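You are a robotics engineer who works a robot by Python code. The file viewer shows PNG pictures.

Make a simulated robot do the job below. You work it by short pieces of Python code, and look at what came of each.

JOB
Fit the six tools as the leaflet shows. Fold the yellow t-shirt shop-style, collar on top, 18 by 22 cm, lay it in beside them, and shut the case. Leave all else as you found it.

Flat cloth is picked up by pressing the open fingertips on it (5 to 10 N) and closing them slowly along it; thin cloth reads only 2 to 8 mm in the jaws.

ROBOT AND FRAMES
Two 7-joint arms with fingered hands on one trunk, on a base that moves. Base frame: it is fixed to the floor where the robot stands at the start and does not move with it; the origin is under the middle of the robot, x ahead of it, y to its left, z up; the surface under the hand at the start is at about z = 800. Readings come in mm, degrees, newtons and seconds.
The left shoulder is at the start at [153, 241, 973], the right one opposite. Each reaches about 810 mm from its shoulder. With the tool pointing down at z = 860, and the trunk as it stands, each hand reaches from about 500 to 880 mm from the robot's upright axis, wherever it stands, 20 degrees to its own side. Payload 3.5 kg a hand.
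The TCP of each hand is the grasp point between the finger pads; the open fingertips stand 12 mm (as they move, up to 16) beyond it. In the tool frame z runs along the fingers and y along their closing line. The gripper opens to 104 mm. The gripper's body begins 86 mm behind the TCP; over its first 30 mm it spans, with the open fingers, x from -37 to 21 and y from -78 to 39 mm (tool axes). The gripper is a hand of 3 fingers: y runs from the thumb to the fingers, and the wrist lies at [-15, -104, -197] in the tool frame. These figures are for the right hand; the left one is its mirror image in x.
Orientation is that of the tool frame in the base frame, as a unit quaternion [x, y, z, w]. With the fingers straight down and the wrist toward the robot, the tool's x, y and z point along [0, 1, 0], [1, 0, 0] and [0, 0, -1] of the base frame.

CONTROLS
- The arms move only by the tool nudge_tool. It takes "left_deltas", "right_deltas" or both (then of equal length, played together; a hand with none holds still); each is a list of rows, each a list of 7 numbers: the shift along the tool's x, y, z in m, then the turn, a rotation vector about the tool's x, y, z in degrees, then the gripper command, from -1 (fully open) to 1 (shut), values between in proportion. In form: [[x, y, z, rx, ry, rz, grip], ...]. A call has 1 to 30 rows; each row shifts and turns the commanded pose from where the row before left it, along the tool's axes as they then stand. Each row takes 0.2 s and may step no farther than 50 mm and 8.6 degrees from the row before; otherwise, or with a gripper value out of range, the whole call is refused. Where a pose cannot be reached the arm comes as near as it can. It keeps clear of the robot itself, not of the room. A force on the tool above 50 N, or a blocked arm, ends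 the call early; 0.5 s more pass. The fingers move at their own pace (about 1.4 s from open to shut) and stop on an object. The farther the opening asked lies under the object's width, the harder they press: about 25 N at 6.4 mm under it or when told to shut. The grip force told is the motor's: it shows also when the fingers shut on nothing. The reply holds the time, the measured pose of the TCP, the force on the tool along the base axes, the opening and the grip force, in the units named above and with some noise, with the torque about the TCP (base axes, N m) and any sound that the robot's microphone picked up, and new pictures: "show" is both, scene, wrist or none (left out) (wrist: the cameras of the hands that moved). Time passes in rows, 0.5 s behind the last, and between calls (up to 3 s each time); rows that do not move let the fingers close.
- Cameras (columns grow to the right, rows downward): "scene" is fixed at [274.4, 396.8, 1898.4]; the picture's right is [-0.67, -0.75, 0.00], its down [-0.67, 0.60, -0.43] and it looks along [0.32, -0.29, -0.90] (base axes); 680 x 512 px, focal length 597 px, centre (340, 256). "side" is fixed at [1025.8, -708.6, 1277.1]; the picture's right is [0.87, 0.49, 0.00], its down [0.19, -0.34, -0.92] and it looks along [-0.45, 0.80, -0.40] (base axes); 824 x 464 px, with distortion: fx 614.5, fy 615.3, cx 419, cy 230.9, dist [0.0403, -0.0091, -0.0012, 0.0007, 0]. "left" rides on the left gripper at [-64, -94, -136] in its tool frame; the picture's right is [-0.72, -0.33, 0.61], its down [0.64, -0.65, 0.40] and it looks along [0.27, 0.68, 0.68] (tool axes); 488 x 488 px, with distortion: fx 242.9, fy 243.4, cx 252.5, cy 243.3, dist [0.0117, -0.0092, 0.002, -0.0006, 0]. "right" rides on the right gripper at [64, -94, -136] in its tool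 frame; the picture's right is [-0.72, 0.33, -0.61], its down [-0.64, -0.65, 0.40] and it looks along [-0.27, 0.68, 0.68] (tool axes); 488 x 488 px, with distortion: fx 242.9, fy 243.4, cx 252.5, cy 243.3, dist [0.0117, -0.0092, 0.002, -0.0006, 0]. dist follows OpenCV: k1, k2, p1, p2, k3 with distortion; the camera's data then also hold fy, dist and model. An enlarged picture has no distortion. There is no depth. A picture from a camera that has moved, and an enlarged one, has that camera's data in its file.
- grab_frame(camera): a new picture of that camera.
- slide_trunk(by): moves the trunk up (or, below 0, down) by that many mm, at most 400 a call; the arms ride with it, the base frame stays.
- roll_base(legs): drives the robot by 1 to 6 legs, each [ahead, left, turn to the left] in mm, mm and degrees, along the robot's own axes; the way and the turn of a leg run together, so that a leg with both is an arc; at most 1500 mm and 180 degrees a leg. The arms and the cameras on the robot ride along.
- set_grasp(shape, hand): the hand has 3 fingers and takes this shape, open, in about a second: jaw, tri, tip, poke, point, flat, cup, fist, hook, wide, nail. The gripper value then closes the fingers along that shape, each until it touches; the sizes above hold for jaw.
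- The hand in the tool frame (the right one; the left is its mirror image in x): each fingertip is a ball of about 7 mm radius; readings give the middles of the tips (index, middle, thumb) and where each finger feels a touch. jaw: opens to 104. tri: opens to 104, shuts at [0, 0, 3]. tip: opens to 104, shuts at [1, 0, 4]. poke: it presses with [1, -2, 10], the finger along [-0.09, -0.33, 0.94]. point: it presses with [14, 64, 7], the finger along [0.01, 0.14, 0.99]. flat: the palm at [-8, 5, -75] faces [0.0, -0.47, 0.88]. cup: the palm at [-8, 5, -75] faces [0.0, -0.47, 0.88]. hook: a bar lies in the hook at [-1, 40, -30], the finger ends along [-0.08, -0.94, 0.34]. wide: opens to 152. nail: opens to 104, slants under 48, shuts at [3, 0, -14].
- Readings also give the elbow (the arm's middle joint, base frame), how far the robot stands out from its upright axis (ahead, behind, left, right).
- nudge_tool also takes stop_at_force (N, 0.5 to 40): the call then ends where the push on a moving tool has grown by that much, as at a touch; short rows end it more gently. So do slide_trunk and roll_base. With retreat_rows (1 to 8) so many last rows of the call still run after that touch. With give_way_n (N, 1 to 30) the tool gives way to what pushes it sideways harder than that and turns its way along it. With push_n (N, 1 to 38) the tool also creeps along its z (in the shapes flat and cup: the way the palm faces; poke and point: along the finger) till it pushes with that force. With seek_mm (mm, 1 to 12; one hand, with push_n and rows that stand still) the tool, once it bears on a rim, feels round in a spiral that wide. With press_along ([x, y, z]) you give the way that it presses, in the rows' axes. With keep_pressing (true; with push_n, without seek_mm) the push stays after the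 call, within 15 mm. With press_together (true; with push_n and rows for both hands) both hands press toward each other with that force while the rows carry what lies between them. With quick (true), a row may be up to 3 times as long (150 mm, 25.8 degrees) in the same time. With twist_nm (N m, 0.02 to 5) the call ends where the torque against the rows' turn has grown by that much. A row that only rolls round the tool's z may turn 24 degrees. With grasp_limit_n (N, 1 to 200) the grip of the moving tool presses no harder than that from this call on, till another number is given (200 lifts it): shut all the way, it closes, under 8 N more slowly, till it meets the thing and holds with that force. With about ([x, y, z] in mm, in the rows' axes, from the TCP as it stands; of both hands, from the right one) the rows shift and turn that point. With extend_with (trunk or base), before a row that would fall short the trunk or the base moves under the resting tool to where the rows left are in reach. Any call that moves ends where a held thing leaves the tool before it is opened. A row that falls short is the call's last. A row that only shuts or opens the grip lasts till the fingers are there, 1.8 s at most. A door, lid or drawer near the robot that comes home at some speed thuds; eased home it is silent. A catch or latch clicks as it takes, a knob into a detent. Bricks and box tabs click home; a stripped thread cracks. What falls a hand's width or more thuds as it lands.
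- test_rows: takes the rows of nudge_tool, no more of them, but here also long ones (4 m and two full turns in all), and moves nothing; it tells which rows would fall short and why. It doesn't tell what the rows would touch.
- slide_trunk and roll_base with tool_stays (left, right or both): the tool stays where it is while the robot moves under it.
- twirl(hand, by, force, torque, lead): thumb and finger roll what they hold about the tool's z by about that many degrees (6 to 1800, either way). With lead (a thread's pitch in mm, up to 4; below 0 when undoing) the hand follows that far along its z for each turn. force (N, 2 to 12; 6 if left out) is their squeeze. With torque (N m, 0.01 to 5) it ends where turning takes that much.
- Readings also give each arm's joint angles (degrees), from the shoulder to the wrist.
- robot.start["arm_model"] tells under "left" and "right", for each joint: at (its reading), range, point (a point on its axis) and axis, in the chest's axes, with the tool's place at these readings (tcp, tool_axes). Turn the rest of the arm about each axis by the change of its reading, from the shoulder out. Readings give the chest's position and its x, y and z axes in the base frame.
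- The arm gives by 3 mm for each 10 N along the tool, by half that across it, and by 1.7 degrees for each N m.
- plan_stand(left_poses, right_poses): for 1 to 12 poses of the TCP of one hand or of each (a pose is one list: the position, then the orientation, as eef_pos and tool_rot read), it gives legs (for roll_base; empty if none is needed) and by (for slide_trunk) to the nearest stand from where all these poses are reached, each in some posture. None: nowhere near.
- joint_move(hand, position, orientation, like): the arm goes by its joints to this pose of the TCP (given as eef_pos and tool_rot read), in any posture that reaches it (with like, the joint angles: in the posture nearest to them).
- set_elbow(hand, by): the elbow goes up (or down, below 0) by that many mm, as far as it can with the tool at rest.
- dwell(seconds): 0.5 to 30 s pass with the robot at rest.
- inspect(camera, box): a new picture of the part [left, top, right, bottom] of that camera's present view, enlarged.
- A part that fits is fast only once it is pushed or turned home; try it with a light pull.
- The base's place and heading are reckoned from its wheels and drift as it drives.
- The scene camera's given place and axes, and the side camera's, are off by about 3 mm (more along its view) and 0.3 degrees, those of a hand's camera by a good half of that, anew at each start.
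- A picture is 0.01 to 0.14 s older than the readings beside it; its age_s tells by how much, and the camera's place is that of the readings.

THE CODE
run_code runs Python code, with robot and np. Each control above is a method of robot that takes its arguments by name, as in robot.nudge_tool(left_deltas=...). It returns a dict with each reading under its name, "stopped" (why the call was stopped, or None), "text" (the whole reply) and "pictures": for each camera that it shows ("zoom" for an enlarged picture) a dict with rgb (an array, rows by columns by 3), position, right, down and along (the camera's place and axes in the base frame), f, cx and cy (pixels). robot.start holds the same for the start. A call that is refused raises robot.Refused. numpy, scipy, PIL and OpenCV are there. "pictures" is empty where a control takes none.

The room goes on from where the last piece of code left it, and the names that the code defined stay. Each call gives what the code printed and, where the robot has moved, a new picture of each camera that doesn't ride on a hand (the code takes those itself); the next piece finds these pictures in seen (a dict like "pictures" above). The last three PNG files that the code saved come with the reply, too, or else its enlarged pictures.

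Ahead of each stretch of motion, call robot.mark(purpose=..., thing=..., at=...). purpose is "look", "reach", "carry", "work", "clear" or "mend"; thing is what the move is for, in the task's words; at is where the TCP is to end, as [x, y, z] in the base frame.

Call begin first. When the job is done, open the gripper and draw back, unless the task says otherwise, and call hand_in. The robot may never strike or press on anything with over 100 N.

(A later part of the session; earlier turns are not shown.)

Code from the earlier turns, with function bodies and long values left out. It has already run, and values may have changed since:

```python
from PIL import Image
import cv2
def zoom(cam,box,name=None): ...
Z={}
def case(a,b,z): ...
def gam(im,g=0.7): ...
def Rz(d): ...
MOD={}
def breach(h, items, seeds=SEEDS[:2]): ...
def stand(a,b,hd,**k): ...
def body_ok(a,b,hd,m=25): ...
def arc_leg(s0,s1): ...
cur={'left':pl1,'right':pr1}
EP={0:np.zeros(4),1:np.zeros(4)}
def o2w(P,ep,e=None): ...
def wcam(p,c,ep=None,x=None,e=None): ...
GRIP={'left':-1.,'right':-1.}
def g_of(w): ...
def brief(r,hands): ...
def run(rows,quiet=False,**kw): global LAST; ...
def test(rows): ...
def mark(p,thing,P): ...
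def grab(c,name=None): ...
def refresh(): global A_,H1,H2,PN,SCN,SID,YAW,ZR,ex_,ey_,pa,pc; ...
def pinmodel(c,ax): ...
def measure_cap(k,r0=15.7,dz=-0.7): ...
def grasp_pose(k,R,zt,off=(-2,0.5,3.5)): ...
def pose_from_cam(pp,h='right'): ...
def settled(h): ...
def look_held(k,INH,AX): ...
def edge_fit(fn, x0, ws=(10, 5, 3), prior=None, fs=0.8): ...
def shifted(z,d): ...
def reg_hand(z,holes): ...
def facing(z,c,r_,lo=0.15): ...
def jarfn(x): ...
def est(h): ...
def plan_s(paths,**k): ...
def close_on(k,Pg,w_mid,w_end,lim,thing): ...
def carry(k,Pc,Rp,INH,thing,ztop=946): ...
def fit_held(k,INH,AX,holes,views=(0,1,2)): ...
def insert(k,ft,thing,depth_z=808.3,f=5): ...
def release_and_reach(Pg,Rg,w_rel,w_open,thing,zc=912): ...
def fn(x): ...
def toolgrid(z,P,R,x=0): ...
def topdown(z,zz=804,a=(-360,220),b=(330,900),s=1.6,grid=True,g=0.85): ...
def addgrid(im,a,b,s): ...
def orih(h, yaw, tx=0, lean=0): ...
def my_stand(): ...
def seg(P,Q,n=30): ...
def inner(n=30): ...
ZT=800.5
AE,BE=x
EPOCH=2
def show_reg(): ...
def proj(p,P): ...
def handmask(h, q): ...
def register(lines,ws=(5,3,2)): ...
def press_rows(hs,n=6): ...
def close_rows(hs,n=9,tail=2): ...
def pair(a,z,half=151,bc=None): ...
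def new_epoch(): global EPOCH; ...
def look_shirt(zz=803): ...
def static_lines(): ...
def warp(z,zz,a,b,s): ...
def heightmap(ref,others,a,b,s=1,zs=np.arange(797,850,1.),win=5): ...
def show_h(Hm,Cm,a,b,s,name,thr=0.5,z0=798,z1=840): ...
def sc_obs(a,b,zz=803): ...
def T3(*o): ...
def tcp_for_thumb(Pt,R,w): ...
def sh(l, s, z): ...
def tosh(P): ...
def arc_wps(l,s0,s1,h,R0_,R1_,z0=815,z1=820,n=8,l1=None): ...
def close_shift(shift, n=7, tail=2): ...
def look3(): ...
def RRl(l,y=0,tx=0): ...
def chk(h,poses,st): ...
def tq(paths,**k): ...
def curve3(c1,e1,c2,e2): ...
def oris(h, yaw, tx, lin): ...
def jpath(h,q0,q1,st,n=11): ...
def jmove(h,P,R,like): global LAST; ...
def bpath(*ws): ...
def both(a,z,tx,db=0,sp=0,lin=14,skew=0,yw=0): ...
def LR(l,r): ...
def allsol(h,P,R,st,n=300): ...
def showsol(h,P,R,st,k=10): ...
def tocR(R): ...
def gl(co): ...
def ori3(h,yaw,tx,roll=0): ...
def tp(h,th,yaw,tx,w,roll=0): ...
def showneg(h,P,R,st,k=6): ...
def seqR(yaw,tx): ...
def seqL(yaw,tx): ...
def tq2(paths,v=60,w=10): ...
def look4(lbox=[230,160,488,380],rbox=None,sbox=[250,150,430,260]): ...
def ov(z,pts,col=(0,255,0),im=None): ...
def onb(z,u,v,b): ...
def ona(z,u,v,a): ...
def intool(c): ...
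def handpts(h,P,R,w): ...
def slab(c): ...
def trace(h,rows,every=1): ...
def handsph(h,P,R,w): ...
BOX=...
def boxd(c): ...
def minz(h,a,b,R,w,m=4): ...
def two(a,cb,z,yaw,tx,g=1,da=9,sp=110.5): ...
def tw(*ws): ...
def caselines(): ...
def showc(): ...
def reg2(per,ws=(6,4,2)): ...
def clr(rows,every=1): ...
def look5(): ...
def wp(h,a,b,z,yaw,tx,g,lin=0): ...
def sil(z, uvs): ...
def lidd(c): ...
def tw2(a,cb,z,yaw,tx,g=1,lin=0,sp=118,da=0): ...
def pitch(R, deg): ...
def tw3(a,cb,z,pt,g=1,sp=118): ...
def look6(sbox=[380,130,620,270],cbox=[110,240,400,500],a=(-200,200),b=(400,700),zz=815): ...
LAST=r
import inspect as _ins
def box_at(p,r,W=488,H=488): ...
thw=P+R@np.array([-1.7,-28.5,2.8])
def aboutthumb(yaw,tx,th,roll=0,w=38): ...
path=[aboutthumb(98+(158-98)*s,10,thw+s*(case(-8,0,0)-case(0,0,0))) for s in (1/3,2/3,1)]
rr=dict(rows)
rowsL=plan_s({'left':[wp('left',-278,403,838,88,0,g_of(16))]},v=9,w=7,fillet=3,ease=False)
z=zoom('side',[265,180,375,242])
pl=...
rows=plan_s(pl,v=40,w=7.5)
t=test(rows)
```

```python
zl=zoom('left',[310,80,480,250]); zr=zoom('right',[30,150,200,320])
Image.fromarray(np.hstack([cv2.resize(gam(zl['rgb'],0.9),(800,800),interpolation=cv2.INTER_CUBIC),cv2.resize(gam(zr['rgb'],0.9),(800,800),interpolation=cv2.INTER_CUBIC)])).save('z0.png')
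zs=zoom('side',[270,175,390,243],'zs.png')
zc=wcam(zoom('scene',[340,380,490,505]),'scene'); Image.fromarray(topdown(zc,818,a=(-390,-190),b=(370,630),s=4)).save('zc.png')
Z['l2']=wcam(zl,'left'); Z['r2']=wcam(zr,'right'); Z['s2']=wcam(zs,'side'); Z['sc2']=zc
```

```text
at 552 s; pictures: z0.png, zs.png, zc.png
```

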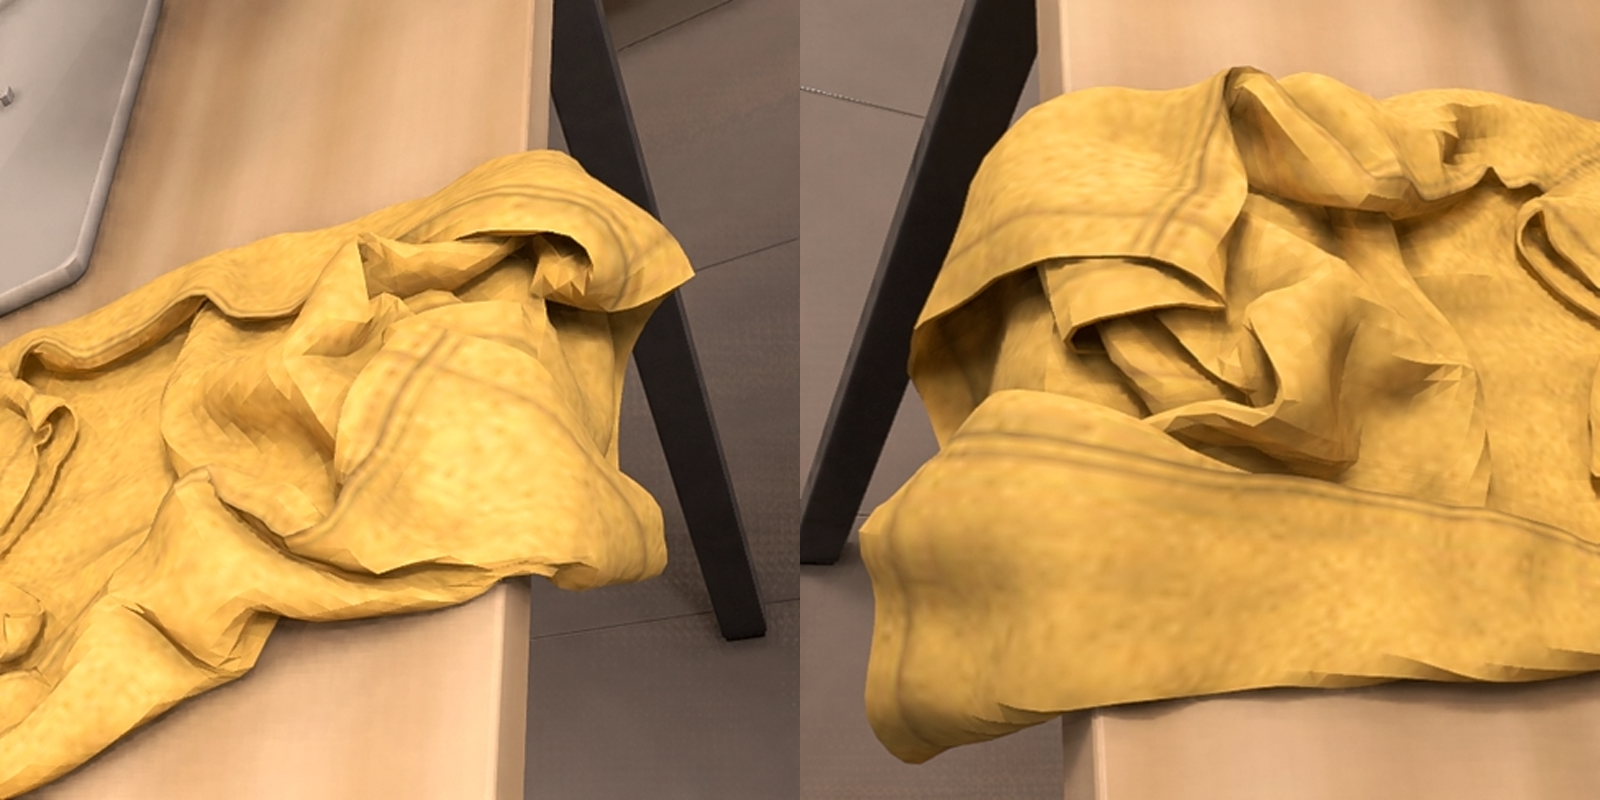

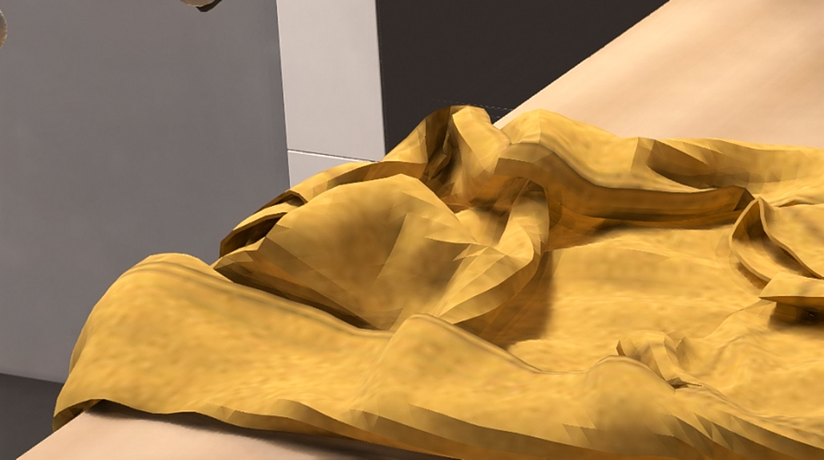

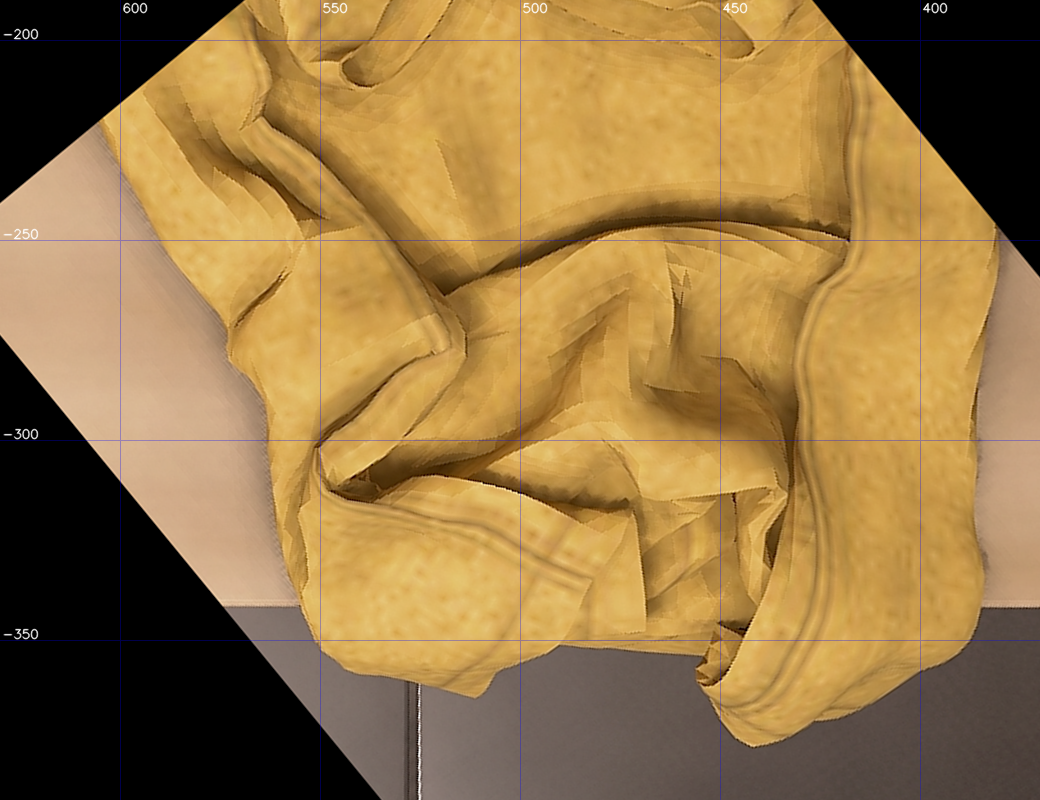

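```python
import types
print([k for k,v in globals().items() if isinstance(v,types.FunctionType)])
print(type(MOD), (list(MOD.keys()) if isinstance(MOD,dict) else len(MOD)))
print(type(BOX), BOX if not isinstance(BOX,dict) else list(BOX.keys()))
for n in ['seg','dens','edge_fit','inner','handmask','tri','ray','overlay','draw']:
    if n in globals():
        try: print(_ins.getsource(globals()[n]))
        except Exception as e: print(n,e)
print(my_stand(), EPOCH, EP[EPOCH])
```

```text
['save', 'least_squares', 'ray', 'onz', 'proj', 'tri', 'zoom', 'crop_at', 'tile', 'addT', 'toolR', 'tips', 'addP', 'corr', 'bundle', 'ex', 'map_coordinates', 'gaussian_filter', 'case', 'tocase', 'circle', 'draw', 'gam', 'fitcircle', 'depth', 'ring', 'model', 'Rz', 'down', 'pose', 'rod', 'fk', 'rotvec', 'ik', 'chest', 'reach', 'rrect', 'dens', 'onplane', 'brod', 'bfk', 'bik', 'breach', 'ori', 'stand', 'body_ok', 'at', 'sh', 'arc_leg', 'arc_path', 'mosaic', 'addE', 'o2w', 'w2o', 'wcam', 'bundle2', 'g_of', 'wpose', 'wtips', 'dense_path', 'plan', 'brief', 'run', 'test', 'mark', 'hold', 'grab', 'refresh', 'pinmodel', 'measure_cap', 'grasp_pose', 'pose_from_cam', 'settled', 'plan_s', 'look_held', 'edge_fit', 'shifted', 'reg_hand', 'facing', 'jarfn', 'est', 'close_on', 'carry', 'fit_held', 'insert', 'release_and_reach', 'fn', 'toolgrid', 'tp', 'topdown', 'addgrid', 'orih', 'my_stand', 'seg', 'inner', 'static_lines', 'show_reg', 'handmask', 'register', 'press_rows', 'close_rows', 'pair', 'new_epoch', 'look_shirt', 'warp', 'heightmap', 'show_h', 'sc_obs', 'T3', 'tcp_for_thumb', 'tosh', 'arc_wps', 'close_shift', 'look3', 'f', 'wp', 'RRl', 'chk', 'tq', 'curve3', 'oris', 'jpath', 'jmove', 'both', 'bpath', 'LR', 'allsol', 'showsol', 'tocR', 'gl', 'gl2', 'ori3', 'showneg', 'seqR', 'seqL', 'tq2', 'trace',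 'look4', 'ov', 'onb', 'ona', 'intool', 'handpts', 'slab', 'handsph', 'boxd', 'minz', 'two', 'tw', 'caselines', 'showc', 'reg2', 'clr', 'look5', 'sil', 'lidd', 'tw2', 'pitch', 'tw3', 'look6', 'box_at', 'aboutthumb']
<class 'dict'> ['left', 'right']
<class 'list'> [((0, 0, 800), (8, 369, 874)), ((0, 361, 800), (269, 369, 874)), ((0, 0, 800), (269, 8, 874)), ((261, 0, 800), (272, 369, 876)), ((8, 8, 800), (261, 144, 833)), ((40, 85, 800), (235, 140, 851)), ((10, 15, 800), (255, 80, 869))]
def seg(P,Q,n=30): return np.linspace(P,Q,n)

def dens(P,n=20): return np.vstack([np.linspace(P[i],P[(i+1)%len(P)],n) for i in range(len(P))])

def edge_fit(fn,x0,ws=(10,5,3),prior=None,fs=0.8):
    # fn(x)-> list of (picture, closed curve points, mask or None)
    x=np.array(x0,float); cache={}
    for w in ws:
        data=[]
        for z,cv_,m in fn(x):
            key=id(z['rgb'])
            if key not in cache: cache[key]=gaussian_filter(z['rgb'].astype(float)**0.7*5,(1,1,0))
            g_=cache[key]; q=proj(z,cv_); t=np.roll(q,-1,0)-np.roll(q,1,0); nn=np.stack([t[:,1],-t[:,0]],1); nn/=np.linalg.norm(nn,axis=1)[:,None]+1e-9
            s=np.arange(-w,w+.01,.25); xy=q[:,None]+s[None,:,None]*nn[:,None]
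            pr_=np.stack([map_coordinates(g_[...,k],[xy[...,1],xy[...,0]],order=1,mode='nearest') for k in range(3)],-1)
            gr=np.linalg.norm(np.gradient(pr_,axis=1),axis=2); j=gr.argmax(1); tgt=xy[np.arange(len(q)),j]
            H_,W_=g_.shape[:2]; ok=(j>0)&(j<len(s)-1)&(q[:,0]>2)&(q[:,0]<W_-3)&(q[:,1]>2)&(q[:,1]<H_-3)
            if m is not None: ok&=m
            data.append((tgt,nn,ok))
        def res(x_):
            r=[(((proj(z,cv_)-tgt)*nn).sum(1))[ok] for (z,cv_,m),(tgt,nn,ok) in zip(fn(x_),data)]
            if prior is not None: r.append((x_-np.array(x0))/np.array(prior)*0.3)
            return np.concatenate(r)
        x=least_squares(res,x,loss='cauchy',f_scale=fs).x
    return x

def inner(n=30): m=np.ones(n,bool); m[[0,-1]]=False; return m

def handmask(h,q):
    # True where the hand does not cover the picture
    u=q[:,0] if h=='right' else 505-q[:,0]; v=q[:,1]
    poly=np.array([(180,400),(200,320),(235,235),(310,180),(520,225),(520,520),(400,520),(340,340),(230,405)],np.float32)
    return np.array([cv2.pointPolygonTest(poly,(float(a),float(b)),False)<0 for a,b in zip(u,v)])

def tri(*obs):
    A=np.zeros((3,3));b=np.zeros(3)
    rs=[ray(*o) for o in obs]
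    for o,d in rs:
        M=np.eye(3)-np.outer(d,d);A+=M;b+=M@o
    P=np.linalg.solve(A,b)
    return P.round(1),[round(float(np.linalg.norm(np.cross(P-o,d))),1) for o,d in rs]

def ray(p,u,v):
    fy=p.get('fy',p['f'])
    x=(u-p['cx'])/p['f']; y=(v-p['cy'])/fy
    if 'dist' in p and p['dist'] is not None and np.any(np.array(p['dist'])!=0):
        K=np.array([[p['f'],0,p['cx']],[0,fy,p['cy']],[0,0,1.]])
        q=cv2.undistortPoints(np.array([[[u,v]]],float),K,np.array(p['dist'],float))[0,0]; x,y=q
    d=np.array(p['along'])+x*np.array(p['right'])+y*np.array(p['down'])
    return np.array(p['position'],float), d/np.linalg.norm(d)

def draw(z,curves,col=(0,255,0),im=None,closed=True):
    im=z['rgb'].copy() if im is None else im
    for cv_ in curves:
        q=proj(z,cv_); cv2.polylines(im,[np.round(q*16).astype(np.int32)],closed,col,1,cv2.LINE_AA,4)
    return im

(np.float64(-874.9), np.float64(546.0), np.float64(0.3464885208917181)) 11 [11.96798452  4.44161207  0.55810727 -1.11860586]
at 552 s; pictures: none, as the robot has not moved
```

```python
def lines2():
    return [seg(case(AE,100,ZT),case(AE,370,ZT)),seg(case(AE,600,ZT),case(AE,850,ZT)),seg(case(-330,BE,ZT),case(170,BE,ZT),50),seg(case(5,369,873.7),case(260,369,873.7)),seg(case(2,368.3,800.8),case(250,368.3,800.8)),seg(case(-0.2,30,800.8),case(-0.2,362,800.8)),seg(case(180,400,801.5),case(181.5,805,801.5)),seg(case(-330,-50,ZT),case(-100,-50,ZT))]
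def showl(lines):
    for h in['left','right']:
        q=wcam(cur[h],h); im=cv2.resize(gam(q['rgb'],0.7),None,fx=2,fy=2,interpolation=cv2.INTER_CUBIC)
        for i,Ln in enumerate(lines):
            uv=proj(q,Ln)*2+0.5; fr=((Ln-q['position'])@q['along'])>20
            for (u,v),f_ in zip(uv[::2],fr[::2]):
                if f_ and 0<=u<976 and 0<=v<976: cv2.circle(im,(int(round(u)),int(round(v))),1,(0,255,0),-1)
            u,v=uv[len(uv)//2]
            if 0<=u<976 and 0<=v<976: cv2.putText(im,str(i),(int(u)+5,int(v)),0,0.5,(255,0,0),1)
        Image.fromarray(im).save(f'c_{h}.png')
showl(lines2()); print(AE,BE,ZT)
```

```text
-341.8819126334588 866.1059947328519 800.5
at 552 s; pictures: c_left.png, c_right.png
```

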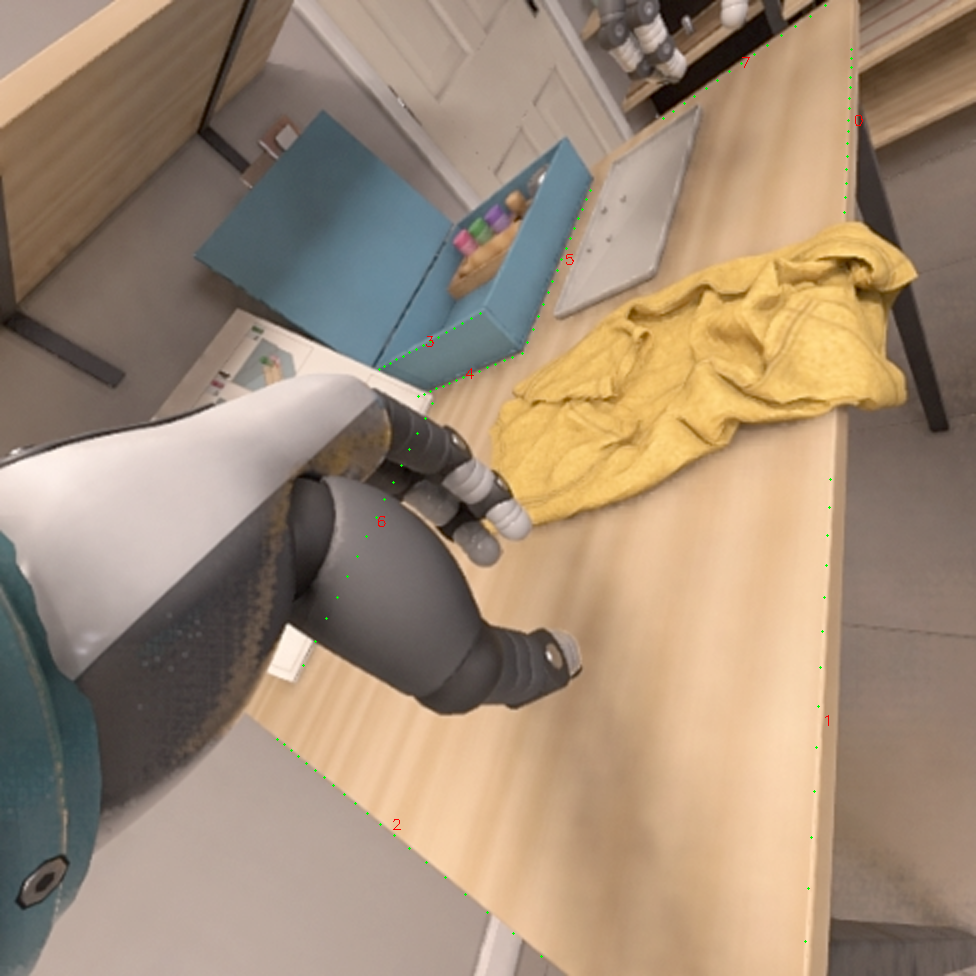

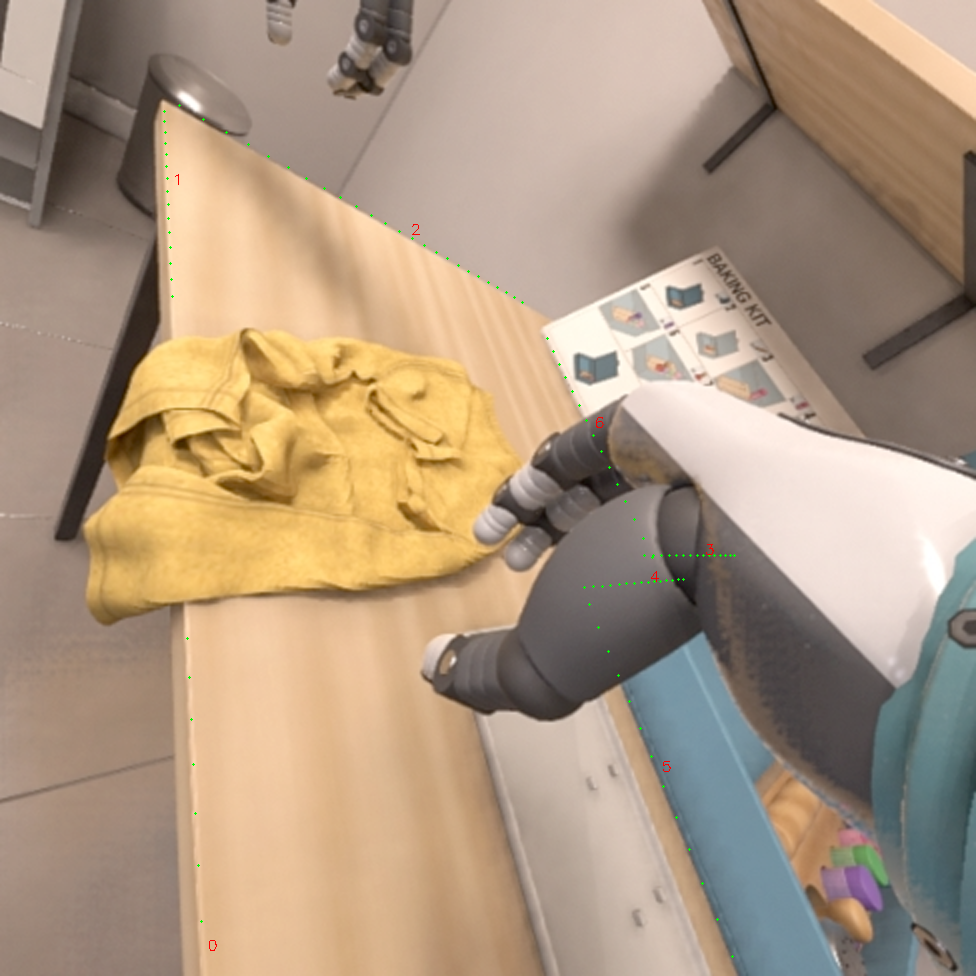

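```python
L_=lines2(); lowR=seg(case(AE,200,775.5),case(AE,370,775.5)); lowL=seg(case(AE,600,775.5),case(AE,800,775.5))
reg2({'left':[L_[2],seg(case(2,368.3,800.8),case(150,368.3,800.8)),L_[5],L_[7],lowL],'right':[L_[2],L_[5],lowR]},ws=(3,2,1.5))
print(my_stand())
Z['l']=wcam(cur['left'],'left'); Z['r']=wcam(cur['right'],'right'); Z['l2']=wcam(zl,'left'); Z['r2']=wcam(zr,'right')
k_=488/800
def L2(u,v): return (Z['l2'],u*k_,v*k_)
def R2(u,v): return (Z['r2'],(u-800)*k_,v*k_)
def SC(a,b,z): uv=proj(Z['sc2'],case(a,b,z))[0]; return (Z['sc2'],*uv)
# left hem corner (side seam end)
print('left corner',T3(L2(447,330),R2(1140,256),SC(-334,482,818)))
print('left back-hem kink',T3(L2(415,315),R2(1222,295),SC(-318,471,818)))
print('left seam top',T3(L2(335,487),R2(1232,70),SC(-302,550,818)))
print('right tip',T3(L2(693,272),R2(862,530),SC(-376,442,818)))
print('right seam top',T3(L2(520,190),R2(1000,425)))
H_,C_=heightmap(Z['sc'],[Z['l'],Z['r'],Z['s']],(-400,20),(360,660),s=1,zs=np.arange(780,860,1.5),win=5)
show_h(H_,C_,(-400,20),(360,660),1,'hm.png',z0=795,z1=855)
```

```text
{('left', 0): 31, ('left', 1): 25, ('left', 2): 28, ('left', 3): 25, ('left', 4): 28, ('right', 0): 48, ('right', 1): 16, ('right', 2): 22}
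epoch 11 [12.35  7.11  0.56 -1.23] change [ 0.4  2.7 -1.1]
(np.float64(-874.1), np.float64(548.6), np.float64(0.23503659060350657))
left corner (array([-334.3,  483.4,  828.3]), [0.6, 1.0, 0.8])
left back-hem kink (array([-320.7,  473. ,  829.7]), [5.0, 2.3, 2.9])
left seam top (array([-309.7,  547.7,  838.6]), [7.3, 2.7, 9.1])
right tip (array([-378.9,  433. ,  779.4]), [0.8, 0.8, 0.6])
right seam top (array([-356.1,  434. ,  826.5]), [7.0, 7.0])
at 552 s; pictures: hm.png
```

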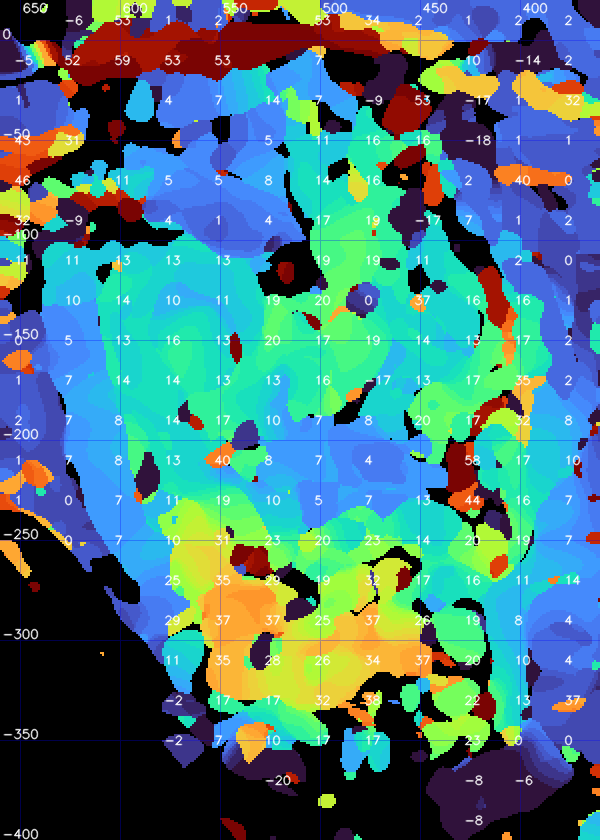

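```python
st0=stand(*my_stand()); print(st0[0].round(1), o2w(LAST['chest position'],EPOCH).round(1))
def rchk(h,ws,s):
    st=stand(*s); Q,E,PS=breach(h,[(w[0],w[1],st) for w in ws]); return Q,E,PS
for sa in (-790,-770,-750,-730):
    out=[]
    for h,ws in {'right':[wp('right',-110,462,816,57,0,0),wp('right',-235,470,816,45,0,0),wp('right',-235,470,816,60,0,0),wp('right',0,483,816,45,0,0),wp('right',0,483,816,30,0,0),wp('right',-60,540,816,70,0,0),wp('right',-335,400,816,45,0,0),wp('right',-335,530,816,80,0,0)],
                 'left':[wp('left',-140,588,816,33,0,0),wp('left',-235,600,816,45,0,0),wp('left',0,613,816,45,0,0)]}.items():
        Q,E,PS=rchk(h,ws,(sa,548,0)); out.append((h,E.round(0).tolist()))
    print(sa,out)
```

```text
[-147.4  202.5  981.7] [-149.8  200.   980.8]
-790 [('right', [0.0, 0.0, 0.0, 1.0, 0.0, 0.0, 4.0, 0.0]), ('left', [0.0, 0.0, 1.0])]
-770 [('right', [0.0, 0.0, 0.0, 0.0, 0.0, 0.0, 18.0, 0.0]), ('left', [0.0, 0.0, 0.0])]
-750 [('right', [0.0, 0.0, 0.0, 0.0, 0.0, 0.0, 31.0, 0.0]), ('left', [0.0, 0.0, 0.0])]
-730 [('right', [0.0, 0.0, 0.0, 0.0, 0.0, 0.0, 44.0, 0.0]), ('left', [0.0, 0.0, 0.0])]
at 552 s; pictures: none, as the robot has not moved
```

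```python
s0=my_stand(); s1=(-780,548,0); print(body_ok(*s1)); leg=arc_leg(s0,s1); print(leg)
mark('reach','yellow t-shirt',case(-196,321,950))
r=robot.roll_base(legs=[[leg[0],0,0]]); LAST=r; new_epoch(); brief(r,['right','left'])
grab('left');grab('right'); showl(lines2())
```

```text
236.0
[94.09863739375517, -0.793005898059611, -0.2350365906035066]
right W [425.3  62.9 949.8] case [-195.3  323.3  949.8] yaw 48.2 z [ 0.114  0.131 -0.985] F [-0.3, -0.1, 0.8] T [-0.02, 0.01, -0.01] w 39.8 gf 0.0 
   tips [[5.5, 26.8, 3.9], [-10.9, 27.1, 4.4], [0.7, -28.2, 2.7]] q [119.7, 63.0, -70.3, 105.6, 103.5, -67.6, -2.5] elb [-471.1   49.2 1002.8]
left W [364.7 467.  948.1] case [-193.1  731.9  948.1] yaw -47.9 z [ 0.109 -0.128 -0.986] F [-0.8, 0.3, 0.3] T [0.02, 0.01, 0.01] w 39.1 gf 0.1 
   tips [[-5.5, 27.5, 3.3], [10.9, 27.3, 4.4], [-0.2, -27.0, 2.9]] q [126.1, 58.3, -78.9, 106.9, 101.8, -63.1, 4.1] elb [-453.5 1029.7 1025.8]
  t 553.8 stopped: None []
at 554 s; pictures: scene, side, c_left.png, c_right.png
```

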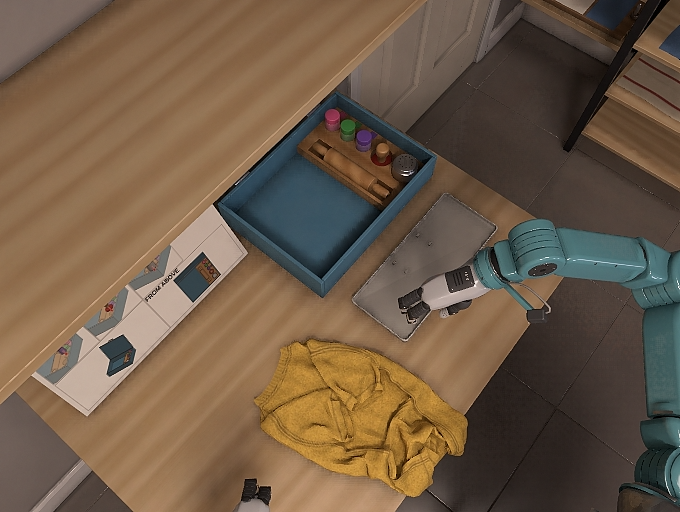

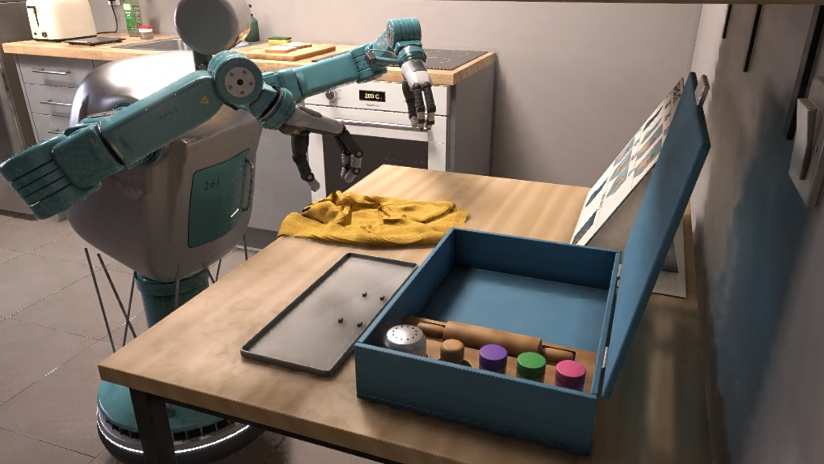

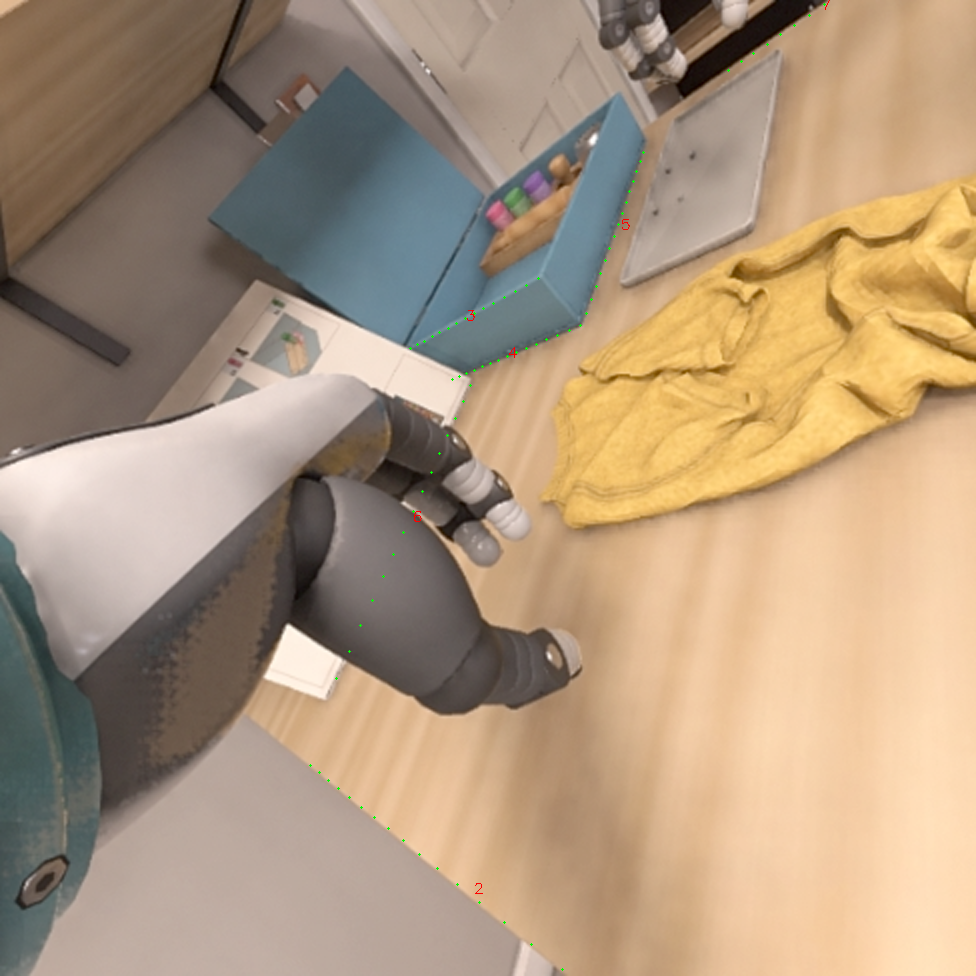

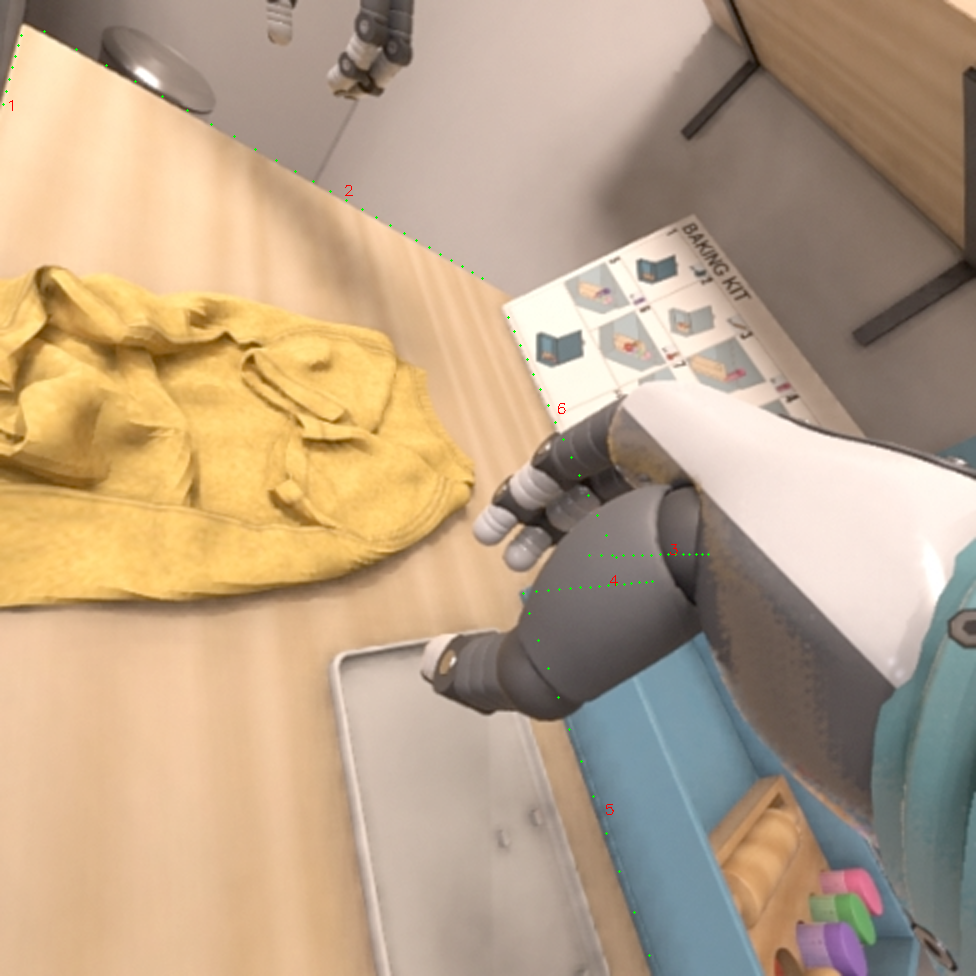

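```python
reg2({'left':[L_[2],seg(case(2,368.3,800.8),case(150,368.3,800.8)),L_[5],L_[7]],'right':[L_[2],L_[5]]},ws=(3,2,1.5)); print(my_stand())
g30=g_of(30)
M0=np.array([-125.5,519.]); D0=np.array([-12.5,63.])
def slide(m,rot,z,yr=53,yl=28,tx=0):
    d=Rz(rot)[:2,:2]@D0
    return {'right':wp('right',*(np.array(m)-d),z,yr+rot,tx,g30),'left':wp('left',*(np.array(m)+d),z,yl-rot,tx,g30)}
pl=tw(slide(M0,0,870),slide(M0,0,822))
rows=plan_s(pl,v=40,w=7.5); t=test(rows); clr(rows,every=3)
if 'every row' in t['text']:
    mark('reach','yellow t-shirt',pl['right'][-1][0]); r=run(rows)
    mark('work','yellow t-shirt',pl['right'][-1][0]); r=run(press_rows(['right','left'],4),push_n=4)
    grab('left');grab('right'); Image.fromarray(np.hstack([gam(cur['left']['rgb'],0.8),gam(cur['right']['rgb'],0.8)])).save('z0.png'); zoom('side',[255,160,495,295],'zs.png')
```

```text
{('left', 0): 30, ('left', 1): 28, ('left', 2): 28, ('left', 3): 13, ('right', 0): 48, ('right', 1): 12}
epoch 12 [12.29  4.7   0.56 -1.27] change [-0.3 -0.4 -0.4]
(np.float64(-780.9), np.float64(542.2), np.float64(0.09818117068579468))
test 7 rows: every row is in reach
left fingertips at the last pose, as now bent (base frame): [[450.0, 322.0, 818.0], [456.0, 338.0, 818.0], [401.0, 344.0, 819.0]]
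right fingertips at the last pose, as now bent (base frame): [[479.0, 244.0, 819.0], [495.0, 236.0, 819.0], [460.0, 192.0, 820.0]]
0 r [-186.0, 338.0, 940.0] 166.0 l [-187.0, 713.0, 939.0] 354.1 between 284
3 r [-132.0, 426.0, 888.0] 119.9 l [-150.0, 615.0, 888.0] 240.7 between 101
6 r [-113.0, 456.0, 822.0] 111.1 l [-138.0, 582.0, 822.0] 201.4 between 39
rows 7
right W [484.7 207.  823.3] case [-114.4  456.5  823.3] yaw 53.3 z [ 0.002 -0.005 -1.   ] F [-0.3, 0.1, 0.1] T [0.05, -0.03, 0.04] w 30.1 gf 0.2 
   tips [[5.6, 21.8, 3.1], [-11.6, 21.9, 3.6], [-0.2, -23.1, 3.4]] q [111.8, 32.5, -81.4, 83.5, 90.5, -61.7, -2.7] elb [-361.8  166.8  982. ]
left W [443.2 327.5 822.5] case [-137.   582.   822.5] yaw -27.9 z [ 0.004  0.002 -1.   ] F [-0.2, 0.1, 0.1] T [0.03, 0.02, 0.01] w 28.6 gf 0.0 
   tips [[-6.1, 22.4, 3.7], [11.9, 22.3, 4.2], [0.3, -22.6, 2.6]] q [121.0, 25.9, -94.0, 95.2, 71.6, -62.4, 47.8] elb [-353.   894.6 1019.2]
  t 555.6 stopped: None ["left joints allow a turn about the tool's z of: [90.0, -120.0]", "right joints allow a turn about the tool's z of: [150.0, -60.0]"]
rows 4
right W [485.3 207.7 816.8] case [-113.8  457.2  816.8] yaw 53.3 z [ 0.003 -0.003 -1.   ] F [0.1, 1.0, 1.4] T [0.04, -0.06, -0.03] w 30.2 gf 0.1 
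   tips [[5.6, 21.8, 3.1], [-11.6, 21.9, 3.6], [-0.2, -23.1, 3.4]] q [111.1, 32.6, -81.5, 83.7, 89.9, -61.0, -2.6] elb [-358.7  169.7  975.8]
left W [443.  326.8 815.4] case [-137.3  581.3  815.4] yaw -27.9 z [ 0.004  0.002 -1.   ] F [0.3, 0.6, 2.3] T [0.0, -0.07, -0.01] w 28.6 gf 0.0 
   tips [[-6.1, 22.4, 3.7], [11.9, 22.3, 4.2], [0.3, -22.6, 2.6]] q [120.3, 26.0, -94.2, 95.4, 70.7, -62.0, 48.2] elb [-348.1  893.9 1013.4]
  t 557.0 stopped: None ['left_mean force: [-0.05, 0.1, 0.46]', 'right_mean force: [0.04, 0.12, 0.28]', "left joints allow a turn about the tool's z of: [90.0, -120.0]", "right joints allow a turn about the tool's z of: [150.0, -60.0]"]
at 557 s; pictures: scene, side, z0.png, zs.png
```

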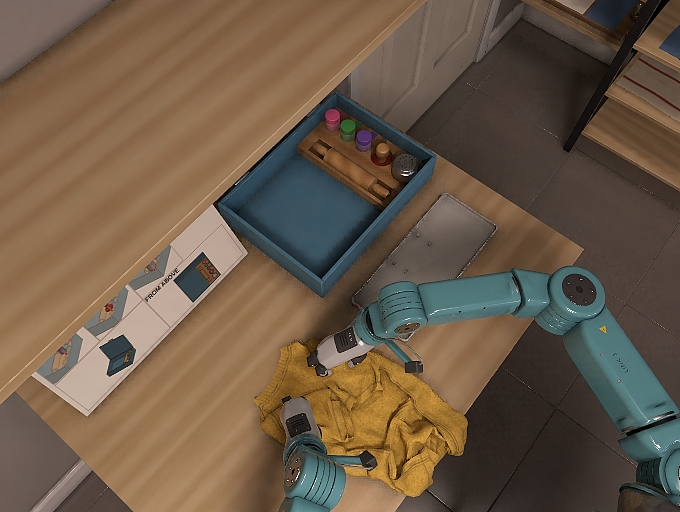

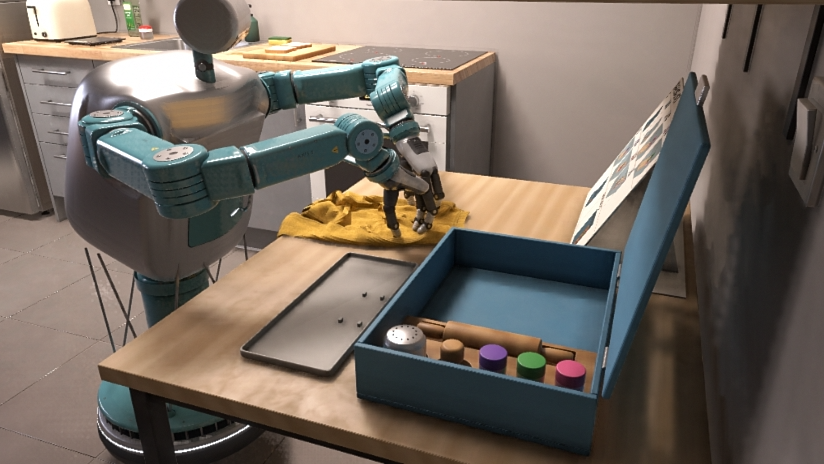

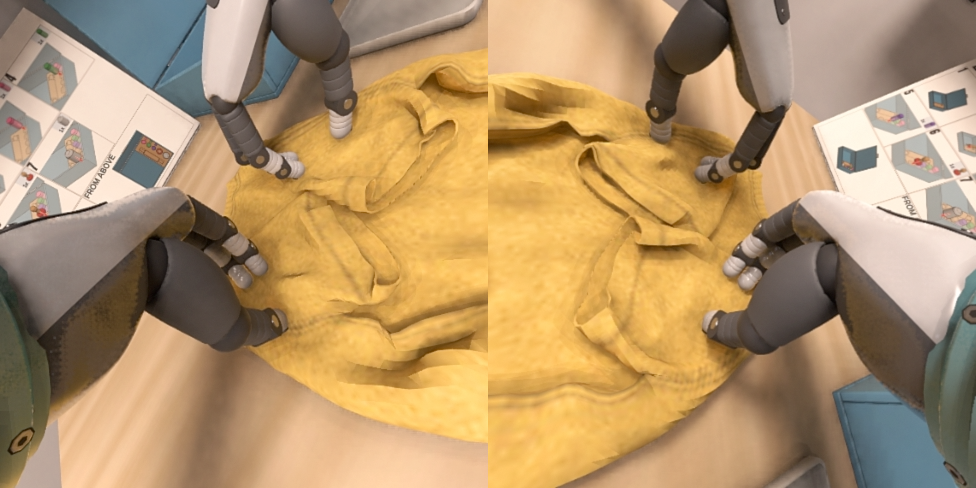

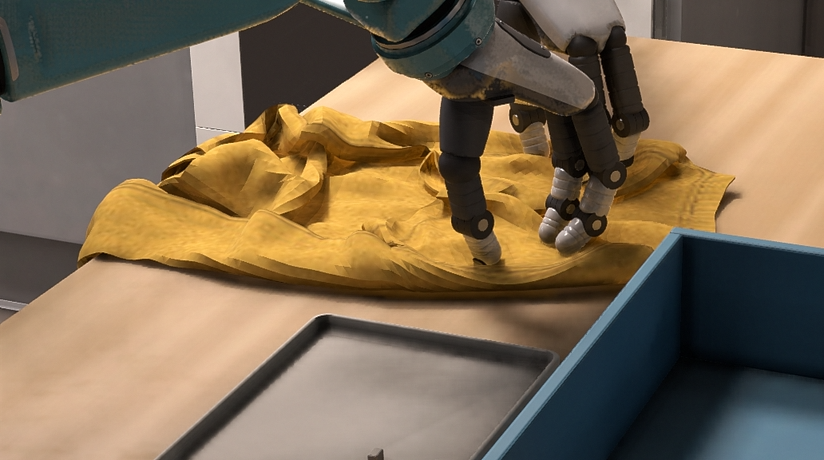

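```python
def slide2(m,rot,yr=53,yl=28):
    d=Rz(rot)[:2,:2]@D0; zr_=est('right')[0][2]; zl_=est('left')[0][2]
    return {'right':wp('right',*(np.array(m)-d),zr_,yr+rot,0,g30),'left':wp('left',*(np.array(m)+d),zl_,yl-rot,0,g30)}
def padrows(rows,n0=0,n1=0):
    return {k_:[[0,0,0,0,0,0,GRIP[k_.split('_')[0]]]]*n0+v+[[0,0,0,0,0,0,v[-1][6]]]*n1 for k_,v in rows.items()}
pl=tw(slide2((-176,514),-2))
rows=padrows(plan_s(pl,v=10,w=5),3)
t=test(rows)
if 'every row' in t['text']:
    mark('work','yellow t-shirt',pl['right'][-1][0]); r=run(rows,push_n=4)
    look6(sbox=[235,160,475,295],cbox=[220,290,510,512],a=(-420,60),b=(330,730),zz=812)
```

```text
test 10 rows: every row is in reach
left fingertips at the last pose, as now bent (base frame): [[398.0, 311.0, 812.0], [404.0, 327.0, 812.0], [358.0, 332.0, 813.0]]
right fingertips at the last pose, as now bent (base frame): [[427.0, 225.0, 812.0], [442.0, 216.0, 812.0], [411.0, 182.0, 813.0]]
rows 10
right W [434.8 192.3 816.8] case [-166.   449.6  816.8] yaw 50.9 z [ 0.002 -0.001 -1.   ] F [0.9, 0.0, 4.0] T [-0.04, -0.05, 0.01] w 28.1 gf 0.1 
   tips [[7.5, 22.1, 3.6], [-11.6, 21.9, 3.6], [0.1, -22.5, 2.9]] q [110.9, 39.9, -81.8, 100.3, 84.1, -61.2, 10.8] elb [-379.1  138.3  975.7]
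left W [395.1 317.  816.3] case [-186.1  579.   816.3] yaw -29.9 z [ 0.001 -0.002 -1.   ] F [0.2, -0.5, 3.5] T [0.01, -0.07, -0.02] w 30.4 gf 0.1 
   tips [[-4.9, 21.8, 4.1], [11.9, 22.3, 4.2], [0.3, -22.6, 2.6]] q [120.5, 29.3, -93.4, 107.1, 68.1, -64.8, 54.7] elb [-357.5  908.2 1014.4]
  t 559.6 stopped: None ["left joints allow a turn about the tool's z of: [130.0, -150.0]", "right joints allow a turn about the tool's z of: [180.0, -100.0]"]
at 561 s; pictures: scene, side, zs.png, zc.png, z0.png
```

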